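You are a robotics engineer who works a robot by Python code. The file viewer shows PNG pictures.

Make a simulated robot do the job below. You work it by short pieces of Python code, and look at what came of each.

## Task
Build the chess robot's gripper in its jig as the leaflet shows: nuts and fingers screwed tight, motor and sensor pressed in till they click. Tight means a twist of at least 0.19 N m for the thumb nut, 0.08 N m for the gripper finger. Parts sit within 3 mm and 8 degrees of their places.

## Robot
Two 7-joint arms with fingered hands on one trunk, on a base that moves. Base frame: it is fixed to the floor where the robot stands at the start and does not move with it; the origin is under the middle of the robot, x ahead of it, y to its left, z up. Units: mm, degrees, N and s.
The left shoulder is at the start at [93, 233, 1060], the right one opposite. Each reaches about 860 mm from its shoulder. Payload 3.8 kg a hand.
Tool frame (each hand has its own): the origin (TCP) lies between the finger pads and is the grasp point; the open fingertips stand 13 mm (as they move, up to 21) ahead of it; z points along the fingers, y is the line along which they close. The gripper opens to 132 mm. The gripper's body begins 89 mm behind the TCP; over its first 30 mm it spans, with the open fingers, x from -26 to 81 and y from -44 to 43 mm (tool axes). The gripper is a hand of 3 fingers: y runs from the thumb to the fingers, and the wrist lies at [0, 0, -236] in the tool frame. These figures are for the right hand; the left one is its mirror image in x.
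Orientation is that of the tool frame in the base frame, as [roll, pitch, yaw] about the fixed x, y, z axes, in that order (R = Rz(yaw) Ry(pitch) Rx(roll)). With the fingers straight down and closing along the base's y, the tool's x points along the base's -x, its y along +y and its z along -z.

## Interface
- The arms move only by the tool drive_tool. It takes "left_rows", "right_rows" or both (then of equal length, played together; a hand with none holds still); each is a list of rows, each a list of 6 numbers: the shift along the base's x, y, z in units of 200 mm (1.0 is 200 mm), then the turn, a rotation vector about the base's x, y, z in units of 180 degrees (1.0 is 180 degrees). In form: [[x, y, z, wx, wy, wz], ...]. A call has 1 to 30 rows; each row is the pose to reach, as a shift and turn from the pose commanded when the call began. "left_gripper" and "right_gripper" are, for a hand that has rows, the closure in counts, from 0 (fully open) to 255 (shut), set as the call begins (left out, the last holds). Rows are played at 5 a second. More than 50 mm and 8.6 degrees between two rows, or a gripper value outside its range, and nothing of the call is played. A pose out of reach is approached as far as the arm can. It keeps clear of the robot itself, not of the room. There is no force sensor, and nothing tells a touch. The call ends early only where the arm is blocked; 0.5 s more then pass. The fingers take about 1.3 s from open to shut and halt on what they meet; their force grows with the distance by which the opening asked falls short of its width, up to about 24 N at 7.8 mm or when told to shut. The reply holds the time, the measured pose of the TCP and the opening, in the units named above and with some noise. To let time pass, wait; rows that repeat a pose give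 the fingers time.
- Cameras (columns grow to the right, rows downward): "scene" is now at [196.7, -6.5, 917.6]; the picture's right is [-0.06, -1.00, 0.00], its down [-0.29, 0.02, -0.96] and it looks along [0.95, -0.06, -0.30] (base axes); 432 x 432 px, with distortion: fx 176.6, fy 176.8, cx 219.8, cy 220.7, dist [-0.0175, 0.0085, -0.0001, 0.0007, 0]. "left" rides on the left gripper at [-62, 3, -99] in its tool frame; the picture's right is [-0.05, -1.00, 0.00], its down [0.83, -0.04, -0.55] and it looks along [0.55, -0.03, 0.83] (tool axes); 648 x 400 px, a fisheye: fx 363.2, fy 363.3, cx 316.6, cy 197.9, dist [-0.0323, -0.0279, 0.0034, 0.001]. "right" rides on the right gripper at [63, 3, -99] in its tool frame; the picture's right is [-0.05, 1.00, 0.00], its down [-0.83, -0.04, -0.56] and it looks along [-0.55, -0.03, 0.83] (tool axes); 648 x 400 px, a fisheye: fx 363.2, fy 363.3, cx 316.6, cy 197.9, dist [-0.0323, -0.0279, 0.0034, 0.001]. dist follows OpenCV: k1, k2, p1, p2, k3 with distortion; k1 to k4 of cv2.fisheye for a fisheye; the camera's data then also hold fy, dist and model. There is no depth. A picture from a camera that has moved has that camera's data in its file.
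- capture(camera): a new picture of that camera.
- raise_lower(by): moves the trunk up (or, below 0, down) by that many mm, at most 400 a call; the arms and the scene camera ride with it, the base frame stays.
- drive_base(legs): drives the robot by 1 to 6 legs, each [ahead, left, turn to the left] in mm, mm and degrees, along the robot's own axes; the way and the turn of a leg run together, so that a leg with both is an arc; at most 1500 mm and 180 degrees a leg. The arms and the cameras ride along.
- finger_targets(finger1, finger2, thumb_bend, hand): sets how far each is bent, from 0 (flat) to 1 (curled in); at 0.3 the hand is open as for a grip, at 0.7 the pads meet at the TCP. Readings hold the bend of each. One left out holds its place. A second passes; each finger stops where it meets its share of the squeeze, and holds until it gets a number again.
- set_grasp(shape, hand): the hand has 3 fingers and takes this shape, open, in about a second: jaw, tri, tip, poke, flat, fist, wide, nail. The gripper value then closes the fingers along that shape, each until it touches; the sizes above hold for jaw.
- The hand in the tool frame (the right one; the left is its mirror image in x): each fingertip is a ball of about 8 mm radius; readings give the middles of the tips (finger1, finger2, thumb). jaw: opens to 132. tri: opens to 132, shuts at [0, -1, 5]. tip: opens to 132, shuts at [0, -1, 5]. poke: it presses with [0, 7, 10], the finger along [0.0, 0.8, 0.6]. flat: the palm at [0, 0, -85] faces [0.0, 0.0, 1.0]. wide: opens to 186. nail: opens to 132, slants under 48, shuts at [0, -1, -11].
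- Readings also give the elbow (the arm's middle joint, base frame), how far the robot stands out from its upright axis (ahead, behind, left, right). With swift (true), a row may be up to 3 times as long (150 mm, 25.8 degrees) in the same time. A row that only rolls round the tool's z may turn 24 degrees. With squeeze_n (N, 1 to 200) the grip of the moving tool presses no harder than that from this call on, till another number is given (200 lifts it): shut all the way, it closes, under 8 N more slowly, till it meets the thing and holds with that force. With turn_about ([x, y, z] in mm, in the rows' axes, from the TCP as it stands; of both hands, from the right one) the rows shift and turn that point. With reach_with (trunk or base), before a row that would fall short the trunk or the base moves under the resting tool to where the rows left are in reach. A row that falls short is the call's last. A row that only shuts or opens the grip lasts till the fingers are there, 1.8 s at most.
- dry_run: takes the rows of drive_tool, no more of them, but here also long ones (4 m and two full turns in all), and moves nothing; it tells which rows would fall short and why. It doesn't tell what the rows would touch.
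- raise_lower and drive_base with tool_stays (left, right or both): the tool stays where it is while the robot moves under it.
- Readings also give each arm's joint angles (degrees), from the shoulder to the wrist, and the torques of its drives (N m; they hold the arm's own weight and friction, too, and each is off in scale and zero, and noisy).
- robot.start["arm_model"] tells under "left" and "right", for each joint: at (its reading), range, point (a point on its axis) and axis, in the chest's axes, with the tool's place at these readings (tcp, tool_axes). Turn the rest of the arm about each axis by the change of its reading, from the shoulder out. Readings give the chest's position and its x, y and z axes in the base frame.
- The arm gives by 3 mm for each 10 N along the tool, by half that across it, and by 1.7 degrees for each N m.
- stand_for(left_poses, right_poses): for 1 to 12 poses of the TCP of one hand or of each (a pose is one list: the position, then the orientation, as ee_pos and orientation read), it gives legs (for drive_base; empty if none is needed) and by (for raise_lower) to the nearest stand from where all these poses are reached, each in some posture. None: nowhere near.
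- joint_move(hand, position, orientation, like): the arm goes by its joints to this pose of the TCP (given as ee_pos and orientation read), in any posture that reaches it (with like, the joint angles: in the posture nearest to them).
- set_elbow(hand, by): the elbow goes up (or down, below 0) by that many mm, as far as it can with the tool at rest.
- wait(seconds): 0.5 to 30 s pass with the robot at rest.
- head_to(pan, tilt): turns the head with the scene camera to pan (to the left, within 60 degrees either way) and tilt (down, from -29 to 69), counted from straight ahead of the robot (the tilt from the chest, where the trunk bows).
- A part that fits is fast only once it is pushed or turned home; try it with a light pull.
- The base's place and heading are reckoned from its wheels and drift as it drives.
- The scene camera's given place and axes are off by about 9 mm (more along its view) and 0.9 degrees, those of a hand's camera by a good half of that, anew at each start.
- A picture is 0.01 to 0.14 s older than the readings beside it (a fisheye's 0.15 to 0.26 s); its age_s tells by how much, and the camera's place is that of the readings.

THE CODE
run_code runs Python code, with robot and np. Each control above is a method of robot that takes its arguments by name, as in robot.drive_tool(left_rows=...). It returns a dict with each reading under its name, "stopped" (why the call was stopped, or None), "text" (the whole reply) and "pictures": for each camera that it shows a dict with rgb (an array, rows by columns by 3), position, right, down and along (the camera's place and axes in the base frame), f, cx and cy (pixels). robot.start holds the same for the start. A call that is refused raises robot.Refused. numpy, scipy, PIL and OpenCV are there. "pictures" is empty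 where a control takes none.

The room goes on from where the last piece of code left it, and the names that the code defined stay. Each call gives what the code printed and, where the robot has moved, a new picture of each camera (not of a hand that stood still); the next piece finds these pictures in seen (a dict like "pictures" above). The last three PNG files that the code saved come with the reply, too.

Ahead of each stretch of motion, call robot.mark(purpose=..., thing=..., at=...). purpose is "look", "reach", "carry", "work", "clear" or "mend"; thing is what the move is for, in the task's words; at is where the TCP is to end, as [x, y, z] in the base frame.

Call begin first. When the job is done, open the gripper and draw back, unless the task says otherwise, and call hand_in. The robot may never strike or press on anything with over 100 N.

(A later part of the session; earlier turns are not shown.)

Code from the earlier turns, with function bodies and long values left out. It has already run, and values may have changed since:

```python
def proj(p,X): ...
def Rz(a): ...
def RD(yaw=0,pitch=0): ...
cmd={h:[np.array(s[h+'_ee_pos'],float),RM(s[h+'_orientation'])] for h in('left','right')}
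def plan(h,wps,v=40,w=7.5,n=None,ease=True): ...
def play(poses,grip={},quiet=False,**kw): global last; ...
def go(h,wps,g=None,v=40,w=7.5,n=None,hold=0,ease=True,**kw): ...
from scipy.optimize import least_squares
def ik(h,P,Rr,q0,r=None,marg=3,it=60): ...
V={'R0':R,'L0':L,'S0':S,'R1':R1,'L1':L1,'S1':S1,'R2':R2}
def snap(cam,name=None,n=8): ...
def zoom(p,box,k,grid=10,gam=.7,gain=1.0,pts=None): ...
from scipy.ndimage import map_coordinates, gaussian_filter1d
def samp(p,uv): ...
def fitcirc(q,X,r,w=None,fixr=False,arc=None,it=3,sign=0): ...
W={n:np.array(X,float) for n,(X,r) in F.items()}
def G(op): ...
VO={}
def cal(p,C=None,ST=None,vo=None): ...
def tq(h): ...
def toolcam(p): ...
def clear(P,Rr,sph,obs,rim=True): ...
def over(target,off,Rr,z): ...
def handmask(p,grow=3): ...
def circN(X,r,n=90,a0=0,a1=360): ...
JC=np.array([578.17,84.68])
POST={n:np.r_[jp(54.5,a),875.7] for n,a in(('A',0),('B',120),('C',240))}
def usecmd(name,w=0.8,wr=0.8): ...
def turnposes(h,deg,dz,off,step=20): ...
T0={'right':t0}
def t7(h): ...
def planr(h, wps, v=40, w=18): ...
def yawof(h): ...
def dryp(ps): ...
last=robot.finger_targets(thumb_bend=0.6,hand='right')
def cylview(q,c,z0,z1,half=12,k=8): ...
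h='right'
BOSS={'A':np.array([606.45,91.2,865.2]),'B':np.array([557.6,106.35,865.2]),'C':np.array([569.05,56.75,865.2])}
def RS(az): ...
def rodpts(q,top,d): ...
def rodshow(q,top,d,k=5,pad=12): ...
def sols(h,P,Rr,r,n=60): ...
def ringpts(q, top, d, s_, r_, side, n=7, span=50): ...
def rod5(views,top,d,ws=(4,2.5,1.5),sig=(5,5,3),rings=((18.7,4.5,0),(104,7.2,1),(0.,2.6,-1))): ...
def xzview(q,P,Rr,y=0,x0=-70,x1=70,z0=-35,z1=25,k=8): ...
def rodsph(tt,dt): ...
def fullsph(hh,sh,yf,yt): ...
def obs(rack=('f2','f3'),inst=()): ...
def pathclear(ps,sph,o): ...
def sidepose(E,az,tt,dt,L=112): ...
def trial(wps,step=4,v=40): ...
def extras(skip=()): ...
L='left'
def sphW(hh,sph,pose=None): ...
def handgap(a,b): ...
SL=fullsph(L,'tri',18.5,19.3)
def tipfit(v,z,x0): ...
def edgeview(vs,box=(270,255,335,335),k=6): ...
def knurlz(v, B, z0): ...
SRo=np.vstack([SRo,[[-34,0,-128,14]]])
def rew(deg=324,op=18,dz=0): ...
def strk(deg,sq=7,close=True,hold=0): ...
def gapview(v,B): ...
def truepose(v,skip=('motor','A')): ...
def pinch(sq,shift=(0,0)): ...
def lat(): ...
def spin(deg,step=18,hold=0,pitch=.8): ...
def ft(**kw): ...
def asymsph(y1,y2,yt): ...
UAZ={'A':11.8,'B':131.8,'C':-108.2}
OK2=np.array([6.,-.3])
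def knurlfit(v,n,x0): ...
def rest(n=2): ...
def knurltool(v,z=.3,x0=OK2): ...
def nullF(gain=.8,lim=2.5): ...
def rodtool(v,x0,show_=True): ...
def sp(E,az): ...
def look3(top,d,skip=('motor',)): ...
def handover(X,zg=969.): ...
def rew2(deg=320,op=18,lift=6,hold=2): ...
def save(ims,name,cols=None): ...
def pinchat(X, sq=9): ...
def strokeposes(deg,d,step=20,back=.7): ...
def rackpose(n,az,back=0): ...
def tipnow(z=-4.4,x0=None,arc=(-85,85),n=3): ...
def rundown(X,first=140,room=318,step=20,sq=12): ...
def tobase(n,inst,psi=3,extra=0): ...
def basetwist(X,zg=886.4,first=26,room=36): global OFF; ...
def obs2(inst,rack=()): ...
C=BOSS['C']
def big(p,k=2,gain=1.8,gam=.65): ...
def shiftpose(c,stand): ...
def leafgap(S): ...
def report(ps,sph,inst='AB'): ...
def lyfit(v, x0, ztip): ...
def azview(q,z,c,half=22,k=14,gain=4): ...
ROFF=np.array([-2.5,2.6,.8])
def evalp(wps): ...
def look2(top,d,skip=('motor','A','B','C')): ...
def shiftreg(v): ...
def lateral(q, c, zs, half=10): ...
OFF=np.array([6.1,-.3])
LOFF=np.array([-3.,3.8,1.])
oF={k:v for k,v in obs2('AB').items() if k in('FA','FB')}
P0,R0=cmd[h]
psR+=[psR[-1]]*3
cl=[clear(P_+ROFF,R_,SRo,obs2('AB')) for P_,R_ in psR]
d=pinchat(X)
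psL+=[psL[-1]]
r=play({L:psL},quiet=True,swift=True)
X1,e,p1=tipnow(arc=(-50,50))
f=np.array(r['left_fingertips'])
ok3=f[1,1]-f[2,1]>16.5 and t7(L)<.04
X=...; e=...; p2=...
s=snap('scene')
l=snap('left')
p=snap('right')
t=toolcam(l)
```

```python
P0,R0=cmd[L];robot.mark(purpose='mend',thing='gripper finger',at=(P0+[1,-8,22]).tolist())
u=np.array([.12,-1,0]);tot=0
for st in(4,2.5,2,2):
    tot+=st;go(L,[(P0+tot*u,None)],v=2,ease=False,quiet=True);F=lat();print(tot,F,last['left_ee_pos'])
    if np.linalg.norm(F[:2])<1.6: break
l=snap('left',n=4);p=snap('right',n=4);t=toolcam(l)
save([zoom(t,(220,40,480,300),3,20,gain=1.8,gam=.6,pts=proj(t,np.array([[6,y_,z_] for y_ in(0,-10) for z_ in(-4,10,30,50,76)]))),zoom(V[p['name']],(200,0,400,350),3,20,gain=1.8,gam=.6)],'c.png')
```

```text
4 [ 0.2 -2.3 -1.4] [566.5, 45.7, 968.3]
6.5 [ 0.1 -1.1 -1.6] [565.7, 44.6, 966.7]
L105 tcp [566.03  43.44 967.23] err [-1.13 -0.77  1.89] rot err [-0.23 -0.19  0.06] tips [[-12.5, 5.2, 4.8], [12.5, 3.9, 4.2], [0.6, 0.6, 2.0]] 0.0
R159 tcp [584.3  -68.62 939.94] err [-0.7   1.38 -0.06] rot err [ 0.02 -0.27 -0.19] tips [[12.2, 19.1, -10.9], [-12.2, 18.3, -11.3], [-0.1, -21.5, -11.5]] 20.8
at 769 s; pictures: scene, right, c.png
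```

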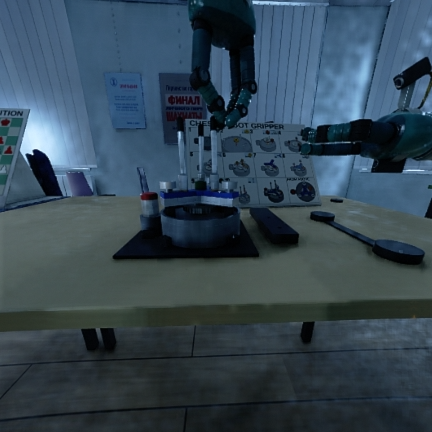

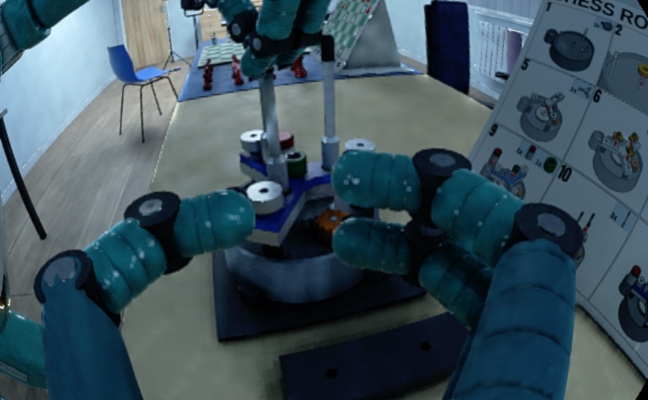

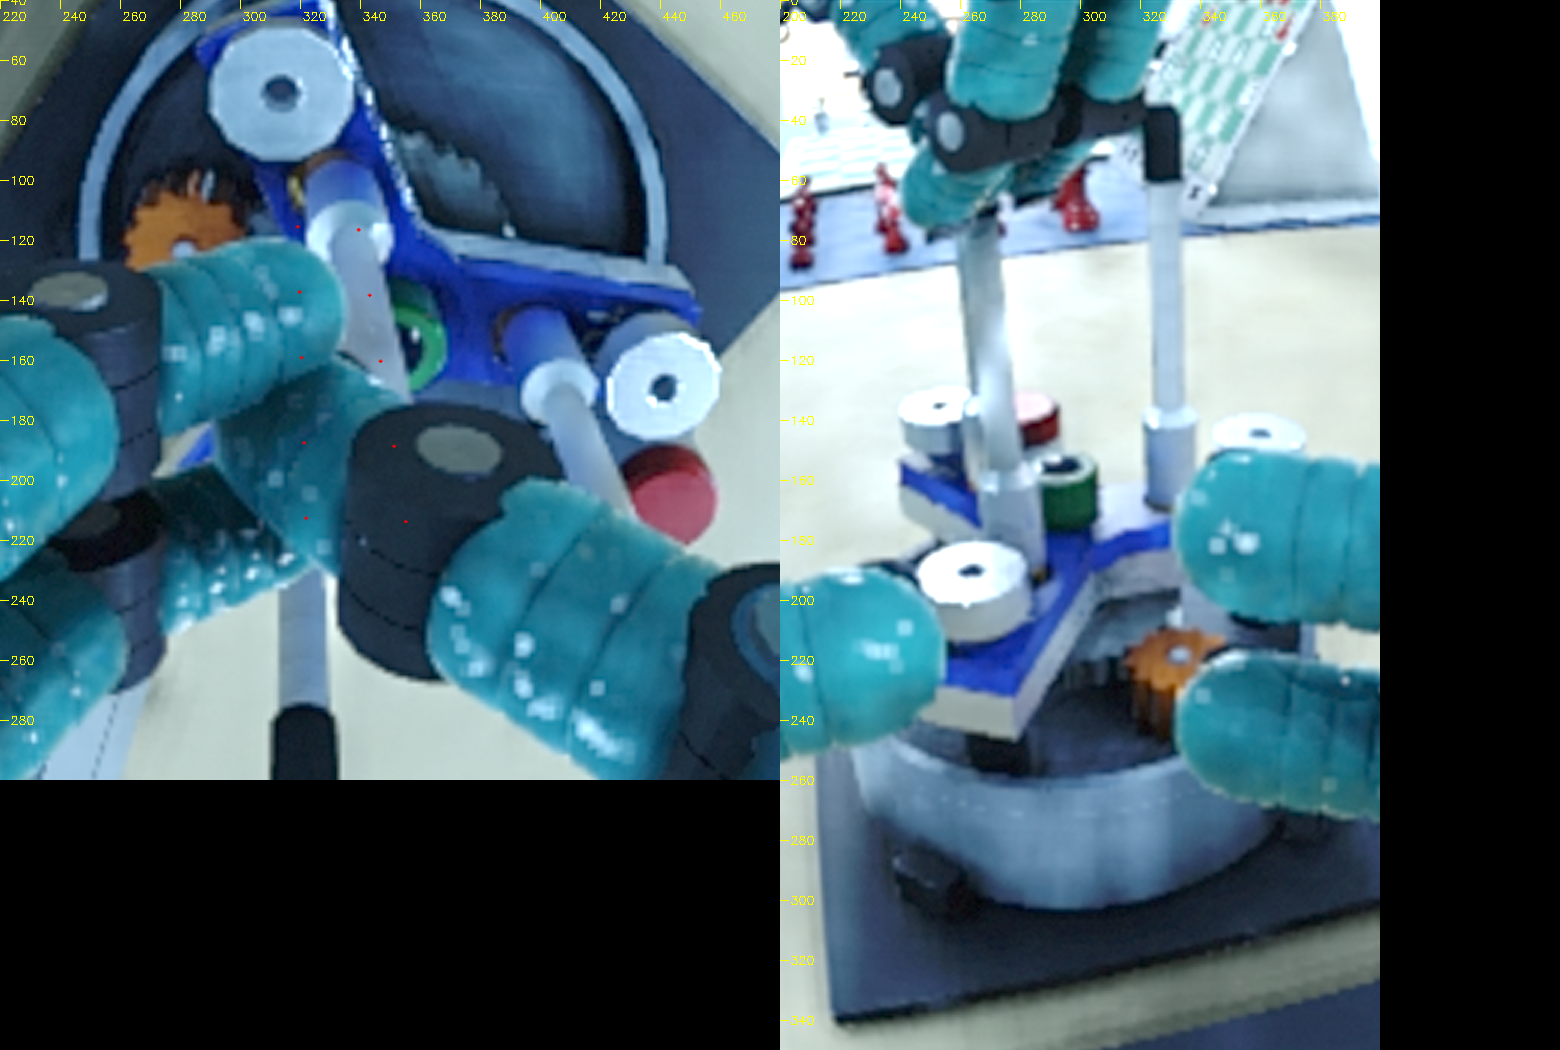

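```python
P0,R0=cmd[L]
PLh=over([566.,58.,0],OFF,RD(184),993)-LOFF*[1,1,0]
robot.mark(purpose='mend',thing='gripper finger',at=PLh.tolist())
r=go(L,[(P0+[0,-1,8],None),(P0+[0,-1,26],None)],v=12,quiet=True);print(lat(),r['left_fingertips'])
ps=planr(L,[(PLh+[0,0,1],320)],v=25,w=23);ps[-1]=(PLh,ps[-1][1]);ps+=[ps[-1]]*2
r=play({L:ps},{L:G(20)},swift=True);print(r['left_fingertips']);T0[L]=tq(L)
l=snap('left');p=snap('right');s=snap('scene');t=toolcam(l)
X,e=tipfit(l['name'],993.7-970.3,OFF);print(X,e)
save([zoom(t,(200,0,480,280),4,20,gain=1.8,gam=.6,pts=proj(t,circN(X,4.65,20)[0]))],'a.png')
```

```text
[ 0.7 -0.2 -3.5] [[-12.5, 3.7, 5.0], [12.2, 3.4, 3.4], [-0.6, 0.3, 2.7]]
t 774.4 stopped None
  left [561.4, 54.5, 995.0] [179.9, -0.1, 3.9] open 19.4 q [155.9, 43.0, -99.9, 90.3, -52.1, 82.5, 154.0] err [-1.54  1.02  2.  ]
[[-11.8, 18.3, 5.0], [12.4, 17.7, 6.0], [-0.2, -19.3, 3.6]]
L106 tcp [561.28  53.56 993.71] err [-1.66  0.09  0.71] rot err [-0.1  -0.21 -0.  ] tips [[-11.8, 18.3, 5.0], [12.4, 17.7, 6.0], [-0.2, -19.3, 3.6]] 19.4
R160 tcp [584.37 -68.34 939.82] err [-0.63  1.66 -0.18] rot err [ 0.01 -0.25 -0.18] tips [[12.2, 19.1, -10.9], [-12.2, 18.3, -11.3], [-0.1, -21.5, -11.5]] 20.8
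S81
[ 4.37 -1.88 25.8 ] 0.06318708773402296
at 774 s; pictures: scene, left, a.png
```

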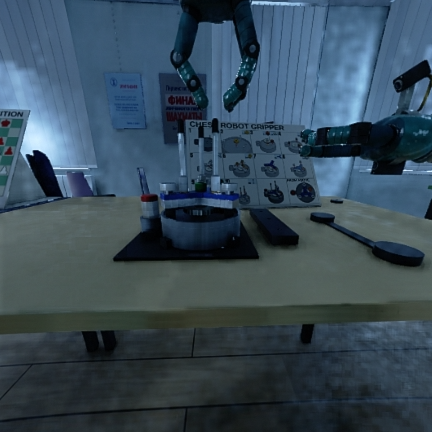

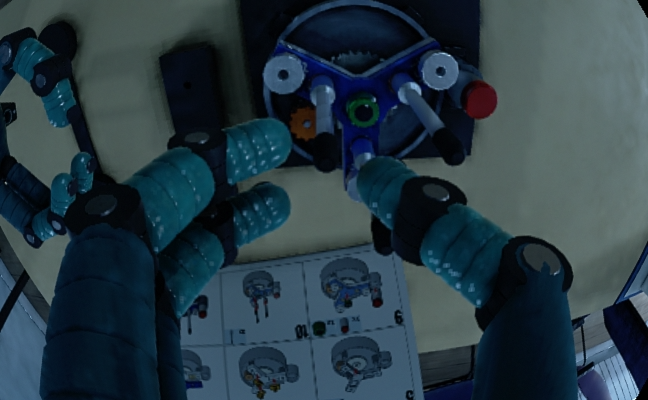

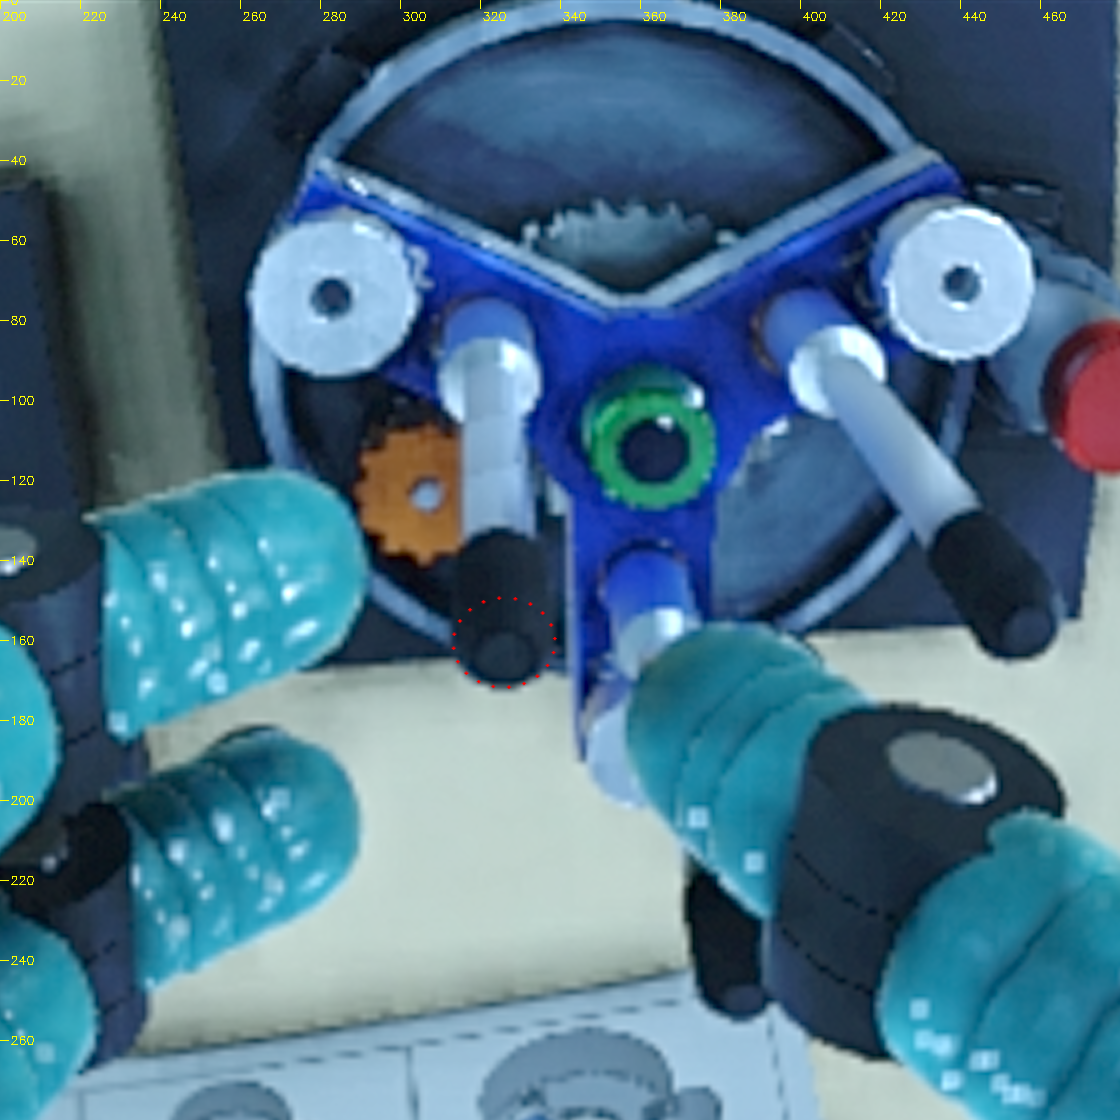

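```python
VO['S81']=VO['S75'].copy()
v='L106';usecmd(v,w=.8,wr=.8);V[v]['position']=V[v]['position']+LOFF;VO[v]=np.zeros(6);ql=cal(V[v])
v0='L101';usecmd(v0,w=.8,wr=.8);V[v0]['position']=V[v0]['position']+LOFF;VO[v0]=np.zeros(6);q0_=cal(V[v0])
for nm,Pz,r_ in(('nutC',np.r_[POST['C'][:2],880.],12.3),('nutB',np.r_[POST['B'][:2],880.],12.3),('sensor',np.r_[JC[:2],878.2],10.4)):
    a=fitcirc(q0_,Pz,r_,w=3,it=5);b=fitcirc(ql,Pz+[-2,0,0],r_,w=3,it=5);print(nm,a[0]-Pz,round(a[1],1),round(a[2],2),b[0]-Pz,round(b[1],1),round(b[2],2),'moved',(b[0]-a[0])[:2])
save([cylview(cal(V['S79']),C,855,985,half=14,k=7),cylview(cal(V['S81']),C+[-3,1,0],855,985,half=14,k=7),cylview(cal(V['S79']),BOSS['B'],855,985,half=14,k=7),cylview(cal(V['S81']),BOSS['B']+[-1.5,1,0],855,985,half=14,k=7)],'b.png')
save([zoom(V['R160'],(235,20,345,215),5,10,gain=1.7,gam=.6)],'a.png')
```

```text
nutC [-0.21  2.14  0.  ] 12.0 0.12 [-4.45  2.93  0.  ] 12.1 0.09 moved [-4.24  0.79]
nutB [-0.52  1.19  0.  ] 12.2 0.08 [-1.87  1.19  0.  ] 13.2 0.26 moved [-1.35  0.01]
sensor [0.3  1.84 0.  ] 9.6 0.18 [-2.7   1.49  0.  ] 10.0 0.17 moved [-3.   -0.36]
at 774 s; pictures: b.png, a.png
```

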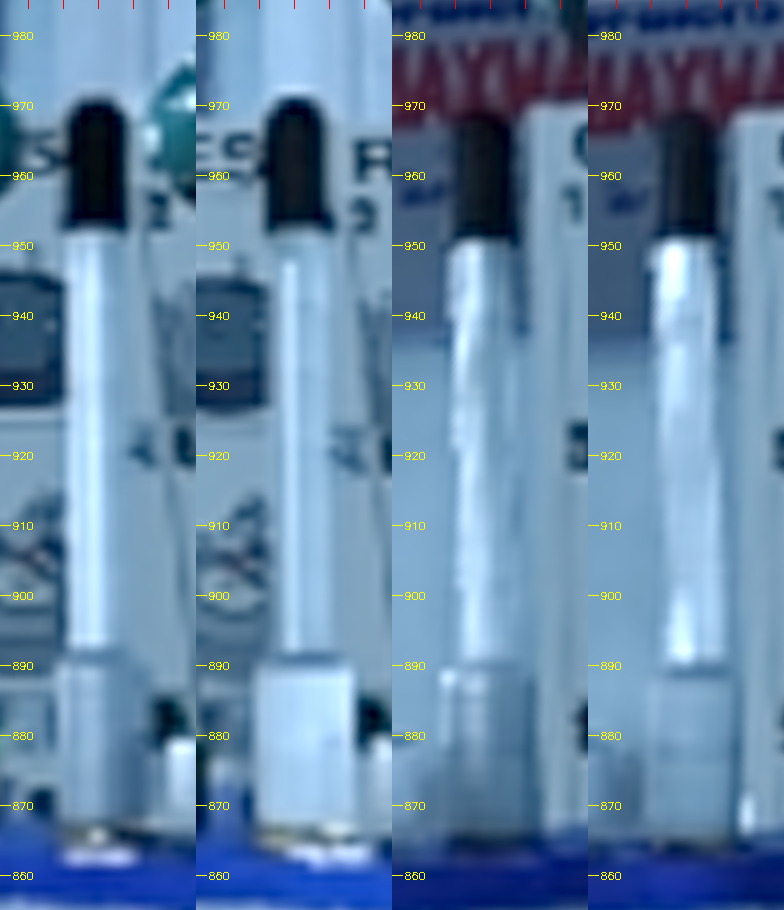

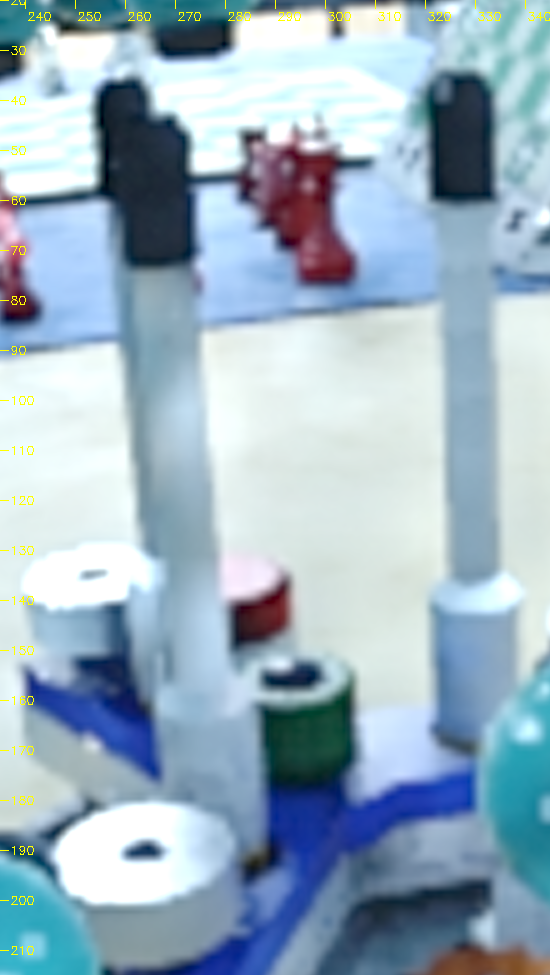

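```python
OFF=np.array([6.1,.4]);P0,R0=cmd[L];P=P0+R0.apply([X[0]-OFF[0],X[1]-OFF[1],0]);P[2]=966.2
robot.mark(purpose='reach',thing='gripper finger',at=P.tolist())
go(L,[(P+[0,0,12],None),(P,None)],v=10,hold=2,quiet=True);T0[L]=tq(L)
X,e,p0=tipnow(z=-3.8);print(X,e)
def stroke(X,parts=(80,120,120),sq=11):
    d=pinchat(X,sq);pics=[];tot=0
    for deg in parts:
        Xp,e,p_=tipnow(z=-3.8,arc=(-50,50),n=2);pics.append(p_);print('   at',tot,Xp,round(e,2))
        tau,gp=spin(deg,step=20,pitch=1.);tot+=deg
        if gp<16.5 or tau>.1: break
    Xp,e,p_=tipnow(z=-3.8,arc=(-50,50),n=2);pics.append(p_);print('   at',tot,Xp,round(e,2))
    return tot,gp,pics
if e<.15 and np.linalg.norm(X[:2]-OFF)<2.5:
    robot.mark(purpose='work',thing='gripper finger',at=cmd[L][0].tolist())
    tot,gp,pics=stroke(X)
    save([zoom(toolcam(x_),(270,140,380,250),4,20,gain=1.8,gam=.6,pts=proj(t,circN([*OFF,-3.8+2.4],4.65,20)[0])) for x_ in [p0]+pics],'a.png')
```

```text
[ 6.12  0.45 -1.4 ] 0.053876112157585254
pinch 10.2 -8.9 shift [ 0.02 -0.05  0.  ]
   at 0 [ 6.57  0.79 -1.4 ] 0.09
t 779.2 q7 78.8 t7 -0.033 F [ 0.4 -0.  -1.3] finger y 10.2 thumb y -8.9 None
   at 80 [ 6.71 -0.13 -1.4 ] 0.05
t 780.9 q7 -37.3 t7 0.047 F [ 0.3 -0.  -1.6] finger y 10.2 thumb y -8.9 None
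   at 200 [ 6.59  0.4  -1.4 ] 0.1
t 782.6 q7 -153.8 t7 -0.023 F [ 0.1  0.2 -1.8] finger y 10.2 thumb y -7.5 None
   at 320 [ 6.59  0.33 -1.4 ] 0.08
at 783 s; pictures: scene, left, a.png
```

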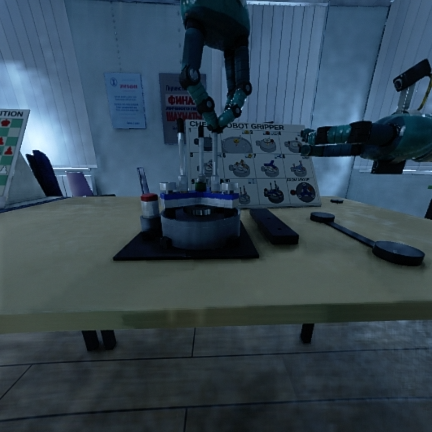

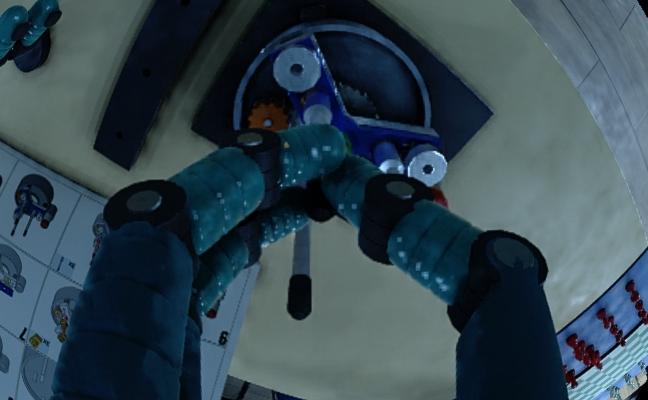

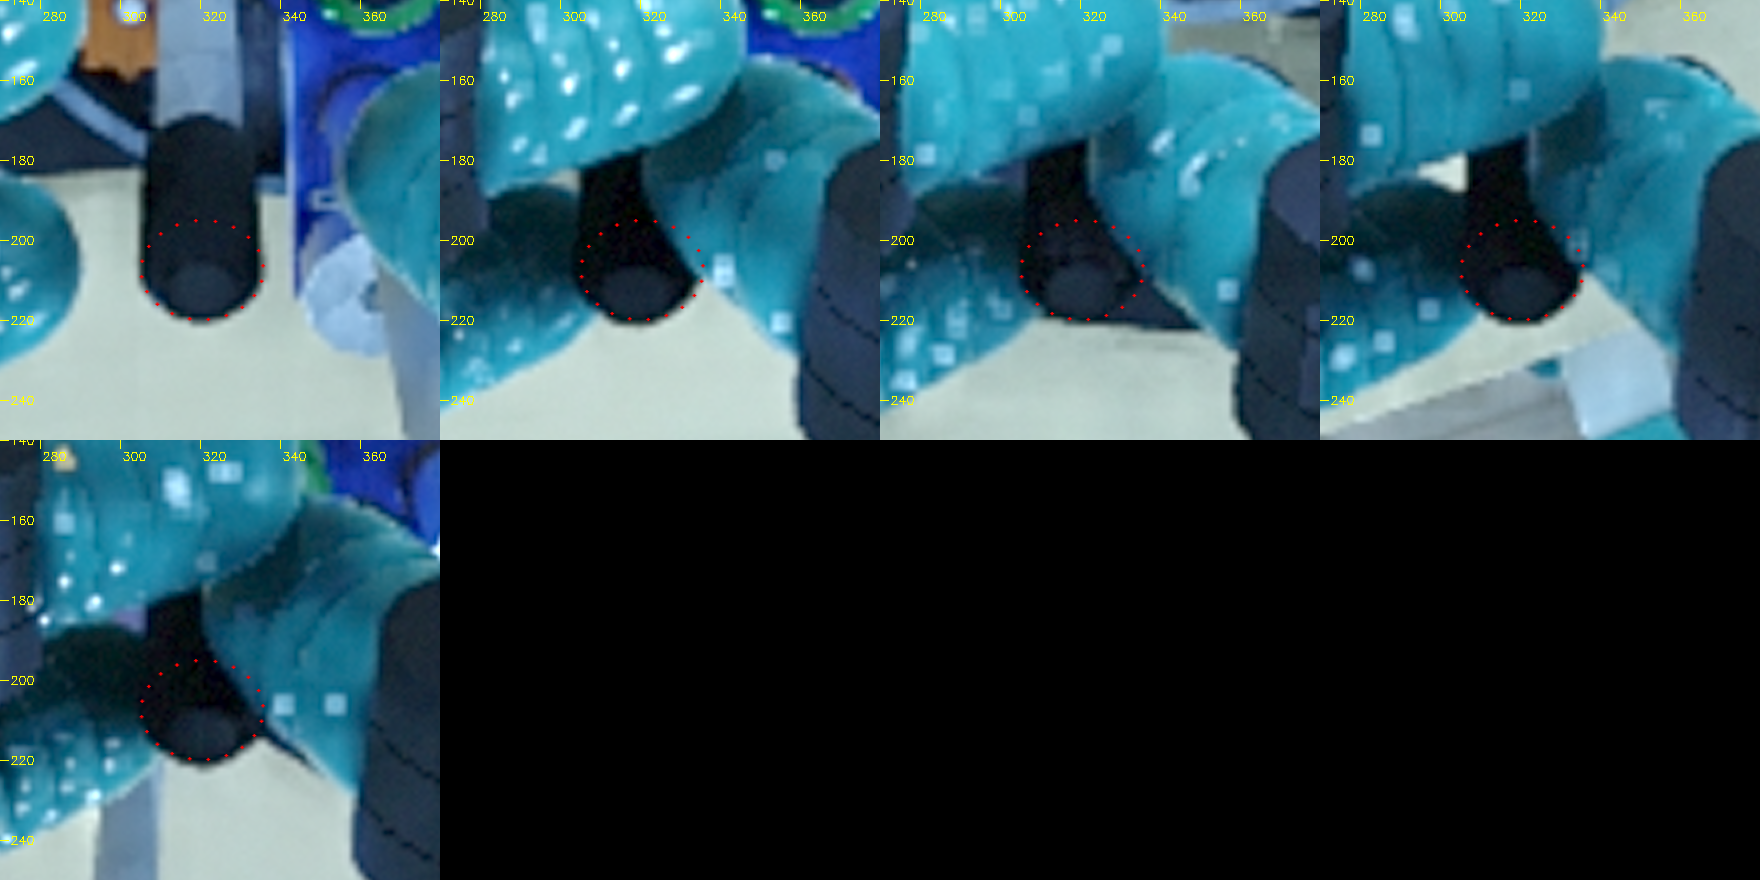

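```python
robot.mark(purpose='work',thing='gripper finger',at=cmd[L][0].tolist())
rew2(lift=7);X,e,p2=tipnow(z=-3.8);print(X,e)
s=snap('scene');VO[s['name']]=VO['S75'].copy()
save([cylview(cal(V['S81']),C+[-3,1,0],855,985,half=14,k=7),cylview(cal(s),C+[-3,1,0],855,985,half=14,k=7),cylview(cal(s),BOSS['B']+[-1.5,1,0],855,985,half=14,k=7)],'b.png')
def rundown(X,first=140,room=318,step=20,sq=12):
    d=pinchat(X,sq);Xp,e,p_=tipnow(z=-3.8,arc=(-50,50),n=2);print('   0',Xp,e);X0=Xp.copy();pics=[p_]
    tau,gp=spin(first,step=20,pitch=1.);tot=first;tp=tau
    Xp,e,p_=tipnow(z=-3.8,arc=(-50,50),n=2);print('  ',tot,Xp,e);pics.append(p_)
    if gp<16: return None,pics
    while tot+step<=room:
        tau,gp=spin(step,step=20,pitch=1.);tot+=step
        Xp,e,p_=tipnow(z=-3.8,x0=Xp,arc=(-50,50),n=2);print('   ',tot,Xp,e)
        if tau>.085 or (tau>.05 and tp>.05) or gp<16 or (e<.15 and abs(Xp[0]-X0[0])>1.2): return True,pics+[p_]
        tp=tau
    return False,pics+[p_]
assert e<.15 and np.linalg.norm(X[:2]-OFF)<2.5
seated,pics=rundown(X,first=100,sq=11);print(seated)
save([zoom(toolcam(x_),(270,140,380,250),4,20,gain=1.8,gam=.6,pts=proj(t,circN([*OFF,-3.8+2.4],4.65,20)[0])) for x_ in pics],'a.png')
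```

```text
rewound q7 153.7 [[-11.6, 16.3, 5.1], [12.5, 17.5, 5.4], [0.3, -17.8, 4.0]] None
[ 6.7   0.17 -1.4 ] 0.07330567980655012
S82
pinch 10.8 -8.1 shift [ 0.58  0.27 -0.  ]
   0 [ 5.77  1.62 -1.4 ] 0.07418928016057108
t 790.3 q7 58.7 t7 -0.043 F [-0.2  0.1 -1.4] finger y 10.1 thumb y -8.1 None
   100 [ 5.7  1.2 -1.4] 0.08301285650336487
t 791.0 q7 39.1 t7 0.047 F [-0.1 -0.2 -0.8] finger y 10.5 thumb y -10.2 None
    120 [ 5.83  0.19 -1.4 ] 0.10578889604207753
t 791.8 q7 19.9 t7 0.017 F [ 1.4  1.3 -1.3] finger y 10.5 thumb y -10.2 None
    140 [ 7.37 -1.03 -1.4 ] 0.06757253889618595
True
at 792 s; pictures: scene, left, b.png, a.png
```

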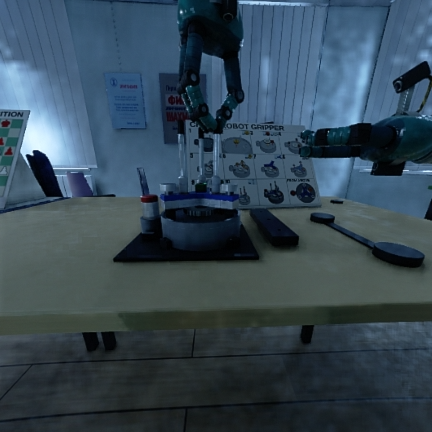

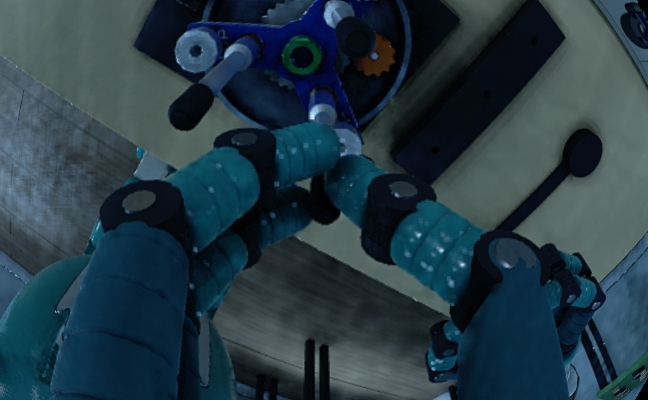

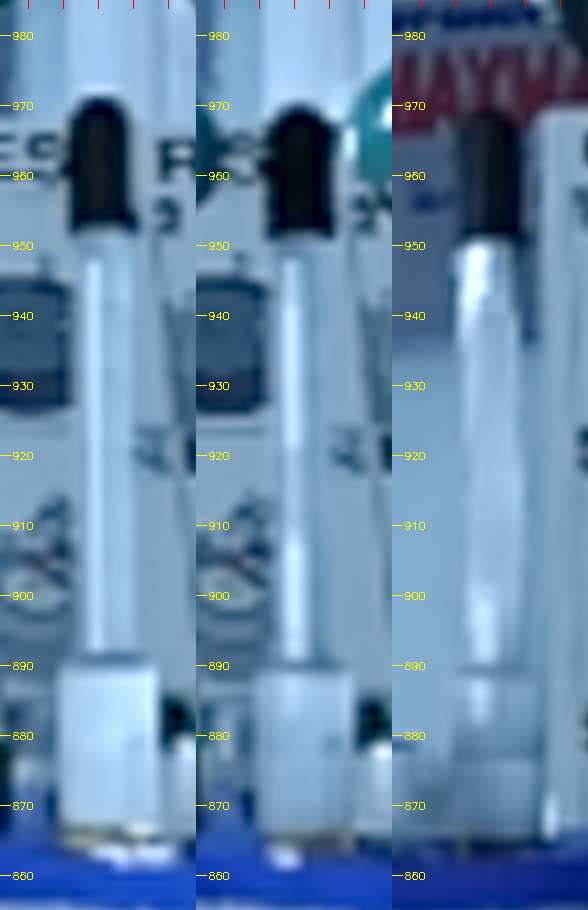

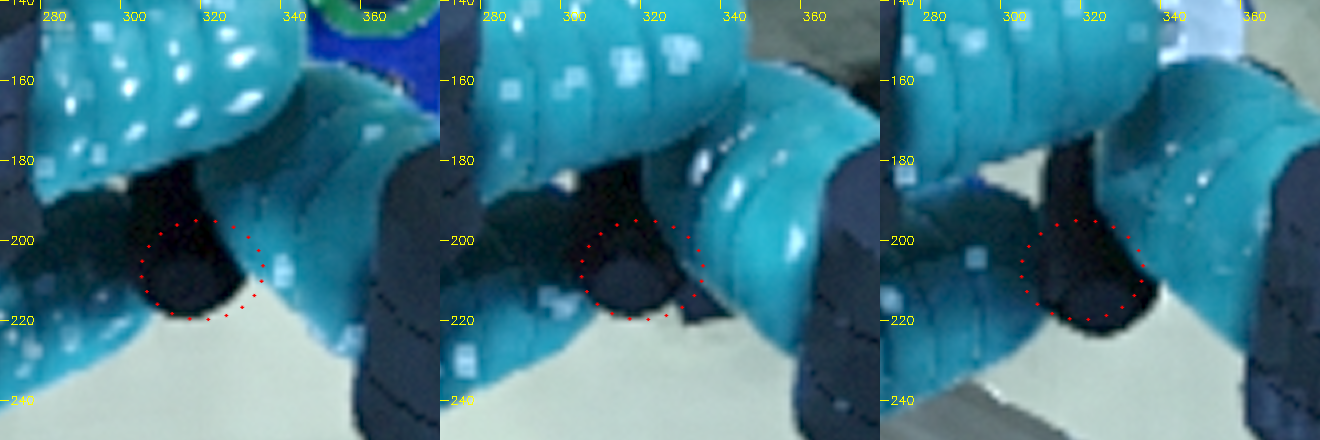

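```python
Cc=cmd[L][0]+cmd[L][1].apply([6.5,.2,0]);LOFF=np.r_[(C-Cc)[:2],1.];print('LOFF',LOFF,yawof(L))
ps,c=tobase('C','AB',psi=4.6,extra=-360)
o=obs2('AB');print([clear(P_+LOFF,Rz(1.6)*R_,asymsph(45,23,24),o) for P_,R_ in ps[-8:]])
for dyw in(0,-13,-26,-36):
    Rr=RD(UAZ['C']-3+dyw);print(dyw,clear(over(C,[6,2.],Rr,887.4),Rr,asymsph(45,15,12),o))
ok=dryp({L:ps});print(len(ps),c,ok)
qq=np.array(last['left_joint angles'])
for P_,R_ in ps: qq,e_,el=ik(L,P_,R_,qq)
print(np.round(qq))
```

```text
LOFF [1.44 1.14 1.  ] 44.0
-156.8 [(-4.8, 'FB'), (6.2, 'FB'), (-3.3, 'FA'), (-4.8, 'FA'), (6.7, 'FA'), (9.6, 'FA'), (17.4, 'FA'), (27.2, 'FA'), (27.3, 'FA'), (27.6, 'FA'), (27.6, 'FA'), (27.6, 'FA'), (23.4, 'nutC'), (20.2, 'nutC'), (20.2, 'nutC'), (20.2, 'nutC')]
[(26.5, 'FA'), (26.8, 'FA'), (26.9, 'FA'), (26.9, 'FA'), (23.2, 'nutC'), (19.9, 'nutC'), (19.9, 'nutC'), (19.9, 'nutC')]
0 (3.4, 'nutC')
-13 (6.5, 'nutC')
-26 (7.2, 'armC35')
-36 (5.4, 'nutC')
every row is in reach
16 -4.8 True
[ 125.   39.  -70.   96.  -80.   96. -130.]
at 792 s; pictures: scene
```

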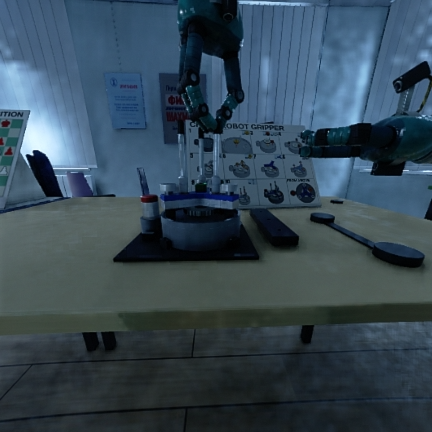

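```python
yw=UAZ['C']-4.6;dy=yw-yawof(L);N=7
ps1=turnposes(L,-dy,0,OFF,abs(dy)/N+1e-6);ps1=[(P_+[0,0,8*min(1,(i+1)/1.2,(N-1-i)/1.5)],R_) for i,(P_,R_) in enumerate(ps1)]
cl=[clear(P_+LOFF,Rz(1.6)*R_,asymsph(17,17,18),oF,rim=False)[0] for P_,R_ in ps1];print(cl,clear(cmd[L][0]+LOFF,Rz(1.6)*cmd[L][1],asymsph(17,17,18),oF,rim=False))
assert min(cl)>3
P=over(C,OK2,RD(yw),906)-LOFF
robot.mark(purpose='reach',thing='gripper finger',at=[P[0],P[1],887])
r=play({L:[tuple(cmd[L])]*2},{L:G(18)},quiet=True);f=np.array(r['left_fingertips']);print(f);assert f[1,1]>13.5 and f[2,1]<-13.5
play({L:ps1},quiet=True,swift=True)
r=ft(finger1=.48,finger2=.61,thumb_bend=.61);f=np.array(r['left_fingertips']);assert f[1,1]>17 and f[2,1]<-17
ps=plan(L,[(P+[0,0,35],RD(yw)),(P,RD(yw))],v=16);ps+=[ps[-1]]*2
play({L:ps},squeeze_n=22);T0[L]=tq(L)
l=snap('left');t=toolcam(l);e=truepose(l['name'],skip=('motor','A','B','C'));zt=cmd[L][0][2]+1.-887.7;print(e,zt)
X,er=knurltool(l['name'],zt);print(X,er)
save([zoom(t,(160,20,480,300),4,20,gain=1.8,gam=.6,pts=proj(t,circN(X,7,24)[0]))],'a.png')
```

```text
[10.5, 9.7, 8.1, 12.4, 11.4, 16.6, 25.7] (1.7, 'FB')
[[-12.1  15.7   4.1]
 [ 12.   17.    4.3]
 [ -0.6 -17.4   3.8]]
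ft 796.2 [[-12.1, 36.3, 5.5], [11.9, 23.2, 4.9], [0.2, -23.8, 4.1]] [0.53, 0.61, 0.61] t7 0.007 [-0.1  0.1 -2.5] None
t 797.9 stopped None
  left [563.7, 50.8, 906.0] [179.7, 0.1, 67.4] open 53.6 q [125.1, 39.5, -70.0, 96.3, -80.2, 96.3, -129.2] err [-1.87  0.99  1.  ]
L107 tcp [562.5   48.57 905.47] err [-3.06 -1.24  0.47] rot err [-0.12 -0.26  0.24] tips [[-12.2, 43.6, 4.7], [11.9, 23.2, 4.9], [0.2, -23.8, 4.1]] 53.6
L107 reg [ 2.54  1.07  1.72 -0.08 -0.16  1.95] n 210 med px 0.28
[0.37 1.03 1.79] 18.299999999999955
[ 6.35  0.39 18.3 ] 0.08911590642072642
at 798 s; pictures: scene, left, a.png
```

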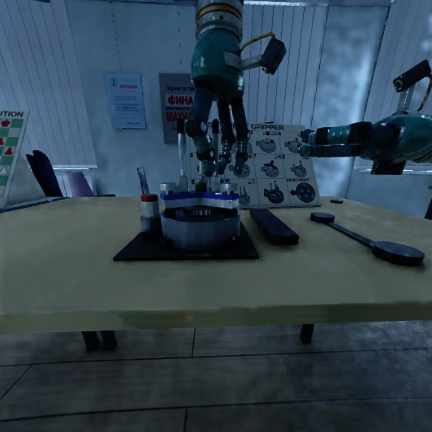

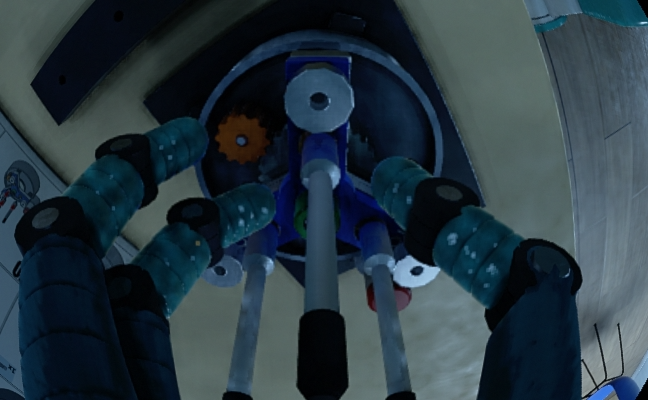

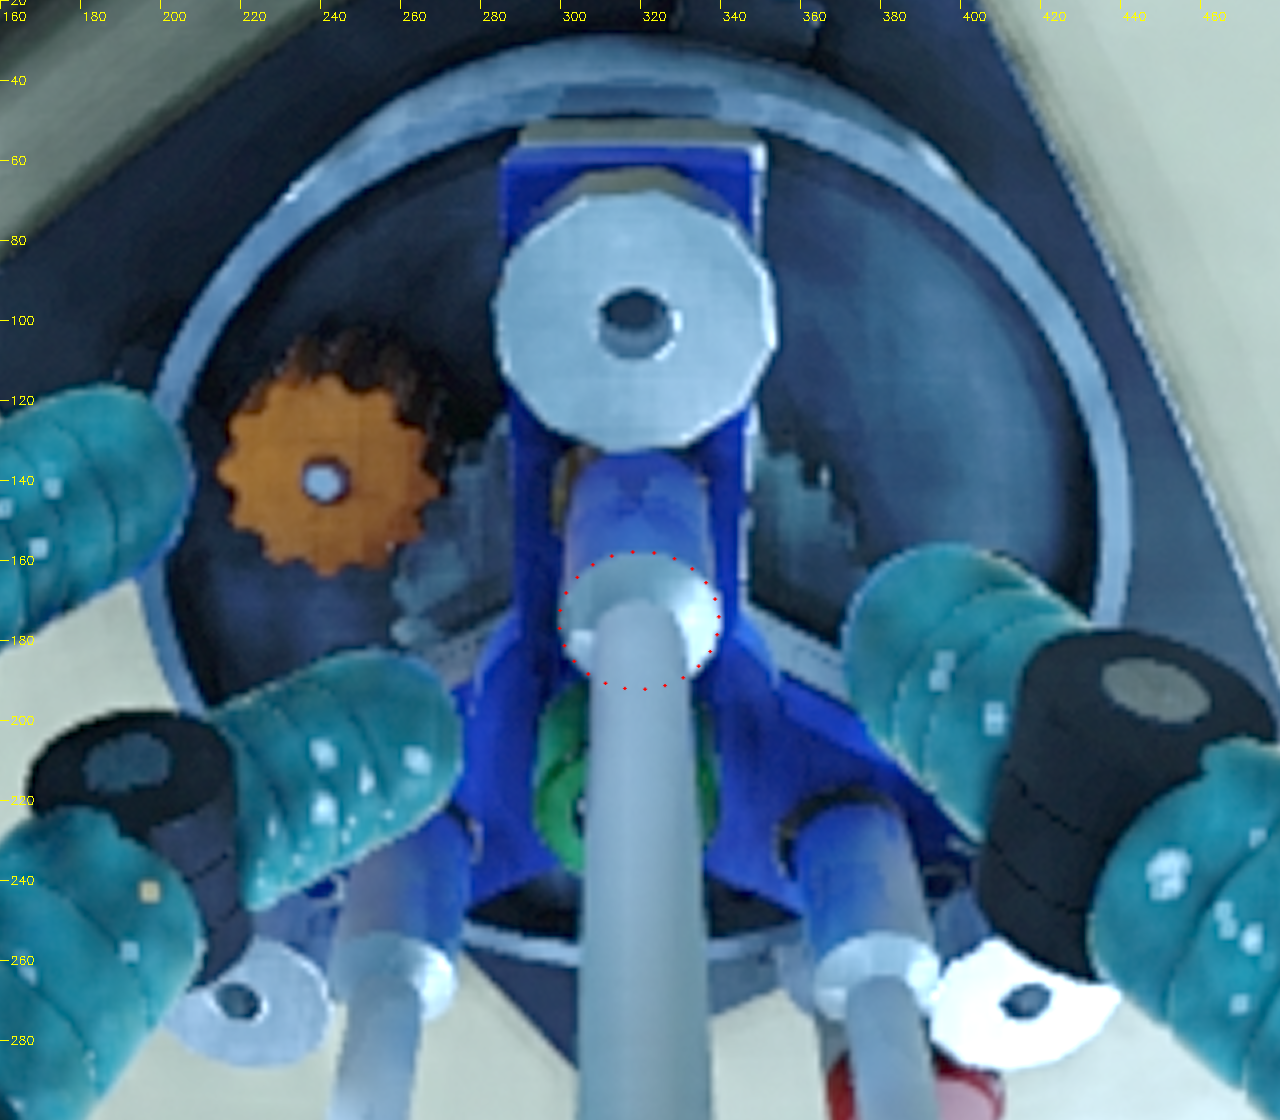

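```python
print(basetwist(X,first=26,room=36))
```

```text
down [-0.3 -0.   1.1]
L108 tcp [565.55  48.83 887.84] err [-2.17 -0.45  1.44] rot err [-0.09 -0.35  0.24] tips [[-12.2, 43.6, 4.7], [11.9, 23.2, 4.9], [0.2, -23.8, 4.1]] 53.6
(array([ 6.23, -1.04, -0.3 ]), np.float64(0.06941875440592896))
ft 800.2 [[-12.2, 43.6, 4.7], [12.2, 13.7, 2.7], [-0.6, -8.8, 2.5]] [0.48, 0.68, 0.68] t7 0.007 [-5.5  0.4 -1.5] None
  eased [-3.    0.36] F [-1.7  0.8 -2.1]
L109 tcp [562.46  50.66 886.48] err [-2.27  1.02  0.08] rot err [-0.06 -0.39  0.21] tips [[-12.2, 43.6, 4.7], [12.8, 13.5, 2.6], [0.4, -7.7, 1.8]] 38.7
[ 7.    1.77 -0.3 ] 0.10716962690842864
t 801.5 q7 -154.6 t7 0.147 F [-1.2  0.1 -2.4] finger y 13.5 thumb y -7.7 None
  rest t7 [0.08 0.12 0.12] F [-1.   0.7 -2.9] finger [13.5  2.6] thumb [-7.7  1.8]
t 803.6 q7 -164.7 t7 0.207 F [-0.5  1.6 -4.4] finger y 13.5 thumb y -7.7 None
  rest t7 [0.16 0.16 0.17] F [-1.4  1.6 -3.4] finger [13.5  2.6] thumb [-7.7  1.8]
L110 tcp [560.84  52.59 886.08] err [-2.07 -0.62 -0.22] rot err [-0.47  0.15  0.25] tips [[-12.2, 43.6, 4.7], [12.8, 13.5, 2.6], [0.4, -7.7, 1.8]] 38.0
0.16033333333333336
at 805 s; pictures: scene, right, left, a.png
```

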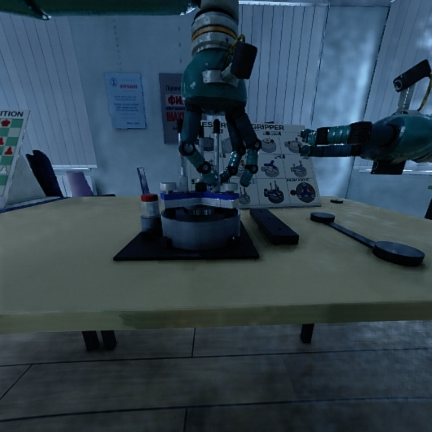

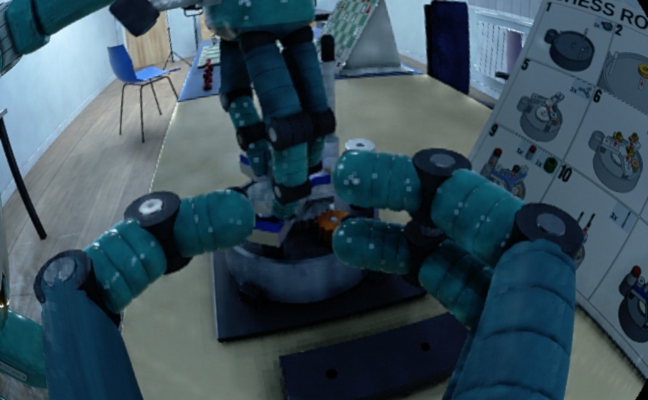

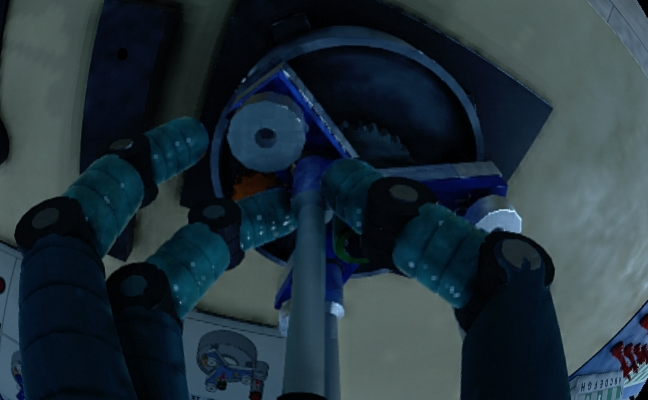

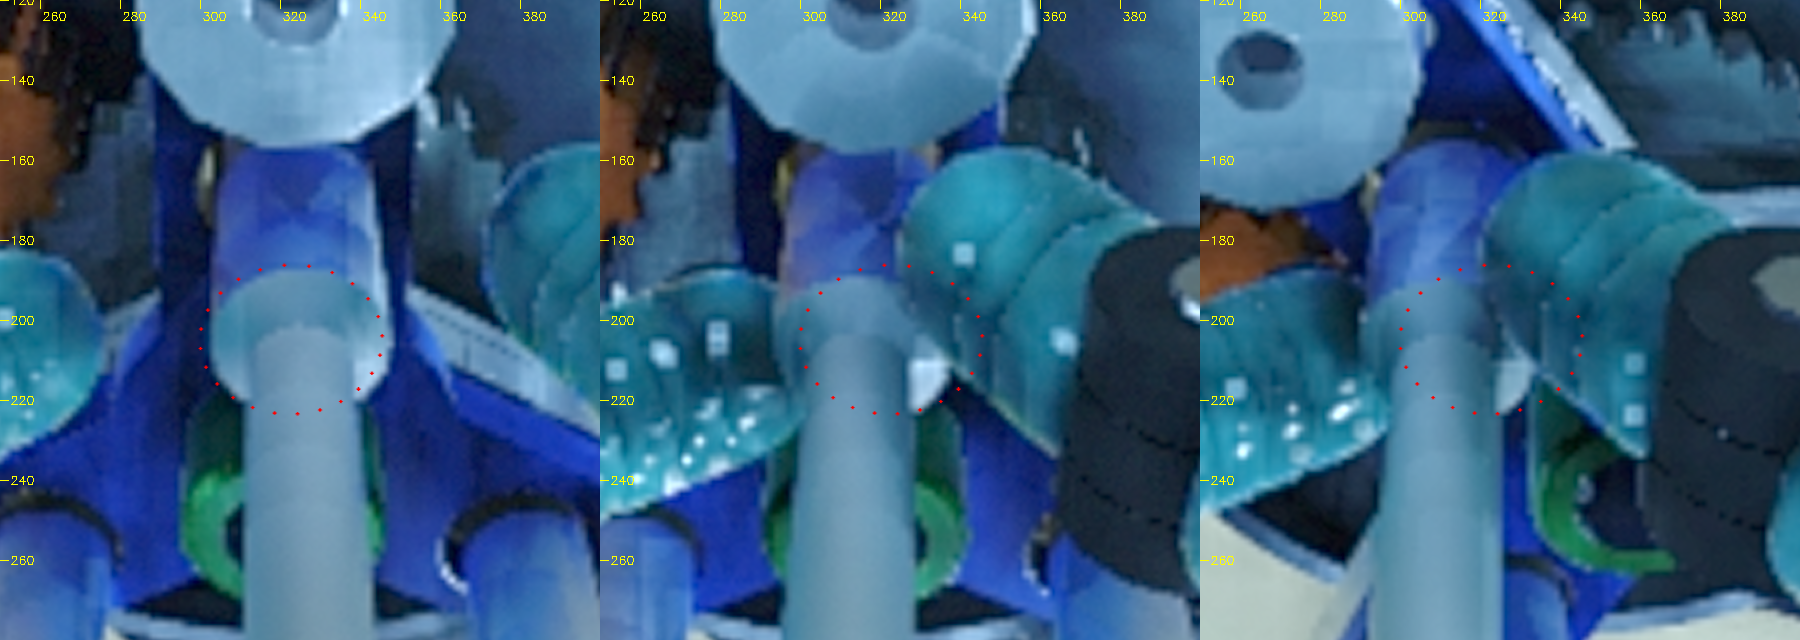

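```python
PC=[W['pNR'],W['pFR'],W['pFR']+W['pNL']-W['pNR'],W['pNL']];PC=[np.r_[c_[:2],784.8] for c_ in PC];EN=['right','far','left','near']
pc=np.mean(PC,0)
def plateedges(v,q=None,w=(6,3,2),show_=False):
    p=V[v];q=q or cal(p);m=handmask(p) if p['cam']!='scene' else None;out={};pts=[]
    for i in range(4):
        a,b=PC[i],PC[(i+1)%4];d=(b-a)/np.linalg.norm(b-a);n=np.array([d[1],-d[0],0]);n*=np.sign(n@(a-pc));Ln=np.linalg.norm(b-a)
        outside=(q['position']-a)@n>0;z=780. if outside else 784.8
        s_=np.linspace(8,Ln-8,50);u=np.arange(-8,8,.1);res=[]
        for s1_ in s_:
            X=a+s1_*d;X[2]=z;uv=proj(q,X+u[:,None]*n)
            H,Wd=q['rgb'].shape[:2]
            if not(np.isfinite(uv).all() and uv.min()>3 and uv[:,0].max()<Wd-4 and uv[:,1].max()<H-4):continue
            if (X-q['position'])@q['along']<.45*np.linalg.norm(X-q['position']):continue
            c_=samp(q,uv[None])[0];br=c_[:,:2].mean(1);ins,ou=c_[:12].mean(0),c_[-12:].mean(0)
            if not(ou[0]>2*ins[0] and ou[0]>.8*ou[2] and ou[0]>.8*ou[1] and ins[2]>=ins[1]):continue
            g=gaussian_filter1d(br,3,order=1);k=np.argmax(g);res.append((s1_-Ln/2,u[k]));pts.append(uv[k])
        if len(res)>=8:
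            res=np.array(res);o=least_squares(lambda y:np.r_[y[0]+y[1]*res[:,0]-res[:,1],y[1]*3],[np.median(res[:,1]),0],loss='cauchy',f_scale=.3)
            out[EN[i]]=(round(o.x[0],1),round(np.degrees(o.x[1]),1),len(res),int(res[:,0].min()),int(res[:,0].max()),'bottom' if outside else 'top')
    return out,np.array(pts)
lst=[]
for k,p in V.items():
    if k[0] in'LR' and k in VO:
        q=cal(p);dd=np.r_[JC[:2],830]-q['position']
        if dd@q['along']>.8*np.linalg.norm(dd) and 130<np.linalg.norm(dd)<420: lst.append(k)
for k in lst:
    o,_=plateedges(k);o={a:b for a,b in o.items() if b[5]=='top' and b[2]>=14}
    if o: print(k,V[k].get('t',V[k].get('rd',{}).get('time_s')),{a:tuple(float(x) for x in b[:5]) for a,b in o.items()})
```

```text
Traceback (most recent call last):
  File "code328", line 27, in <module>
    o,_=plateedges(k);o={a:b for a,b in o.items() if b[5]=='top' and b[2]>=14}
        ~~~~~~~~~~^^^
  File "code328", line 4, in plateedges
    p=V[v];q=q or cal(p);m=handmask(p) if p['cam']!='scene' else None;out={};pts=[]
                           ~~~~~~~~^^^
  File "code42", line 9, in handmask
    h=p['cam'];rd=p['rd'];tp=np.array(rd[h+'_fingertips']);sph=handsph('nail' if rd[h+'_shape']=='nail' else 'tri',tp[:2,1].mean(),-tp[2,1]);q=toolcam(p)
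                  ~^^^^^^
KeyError: 'rd'
at 805 s; pictures: none, as the robot has not moved
```

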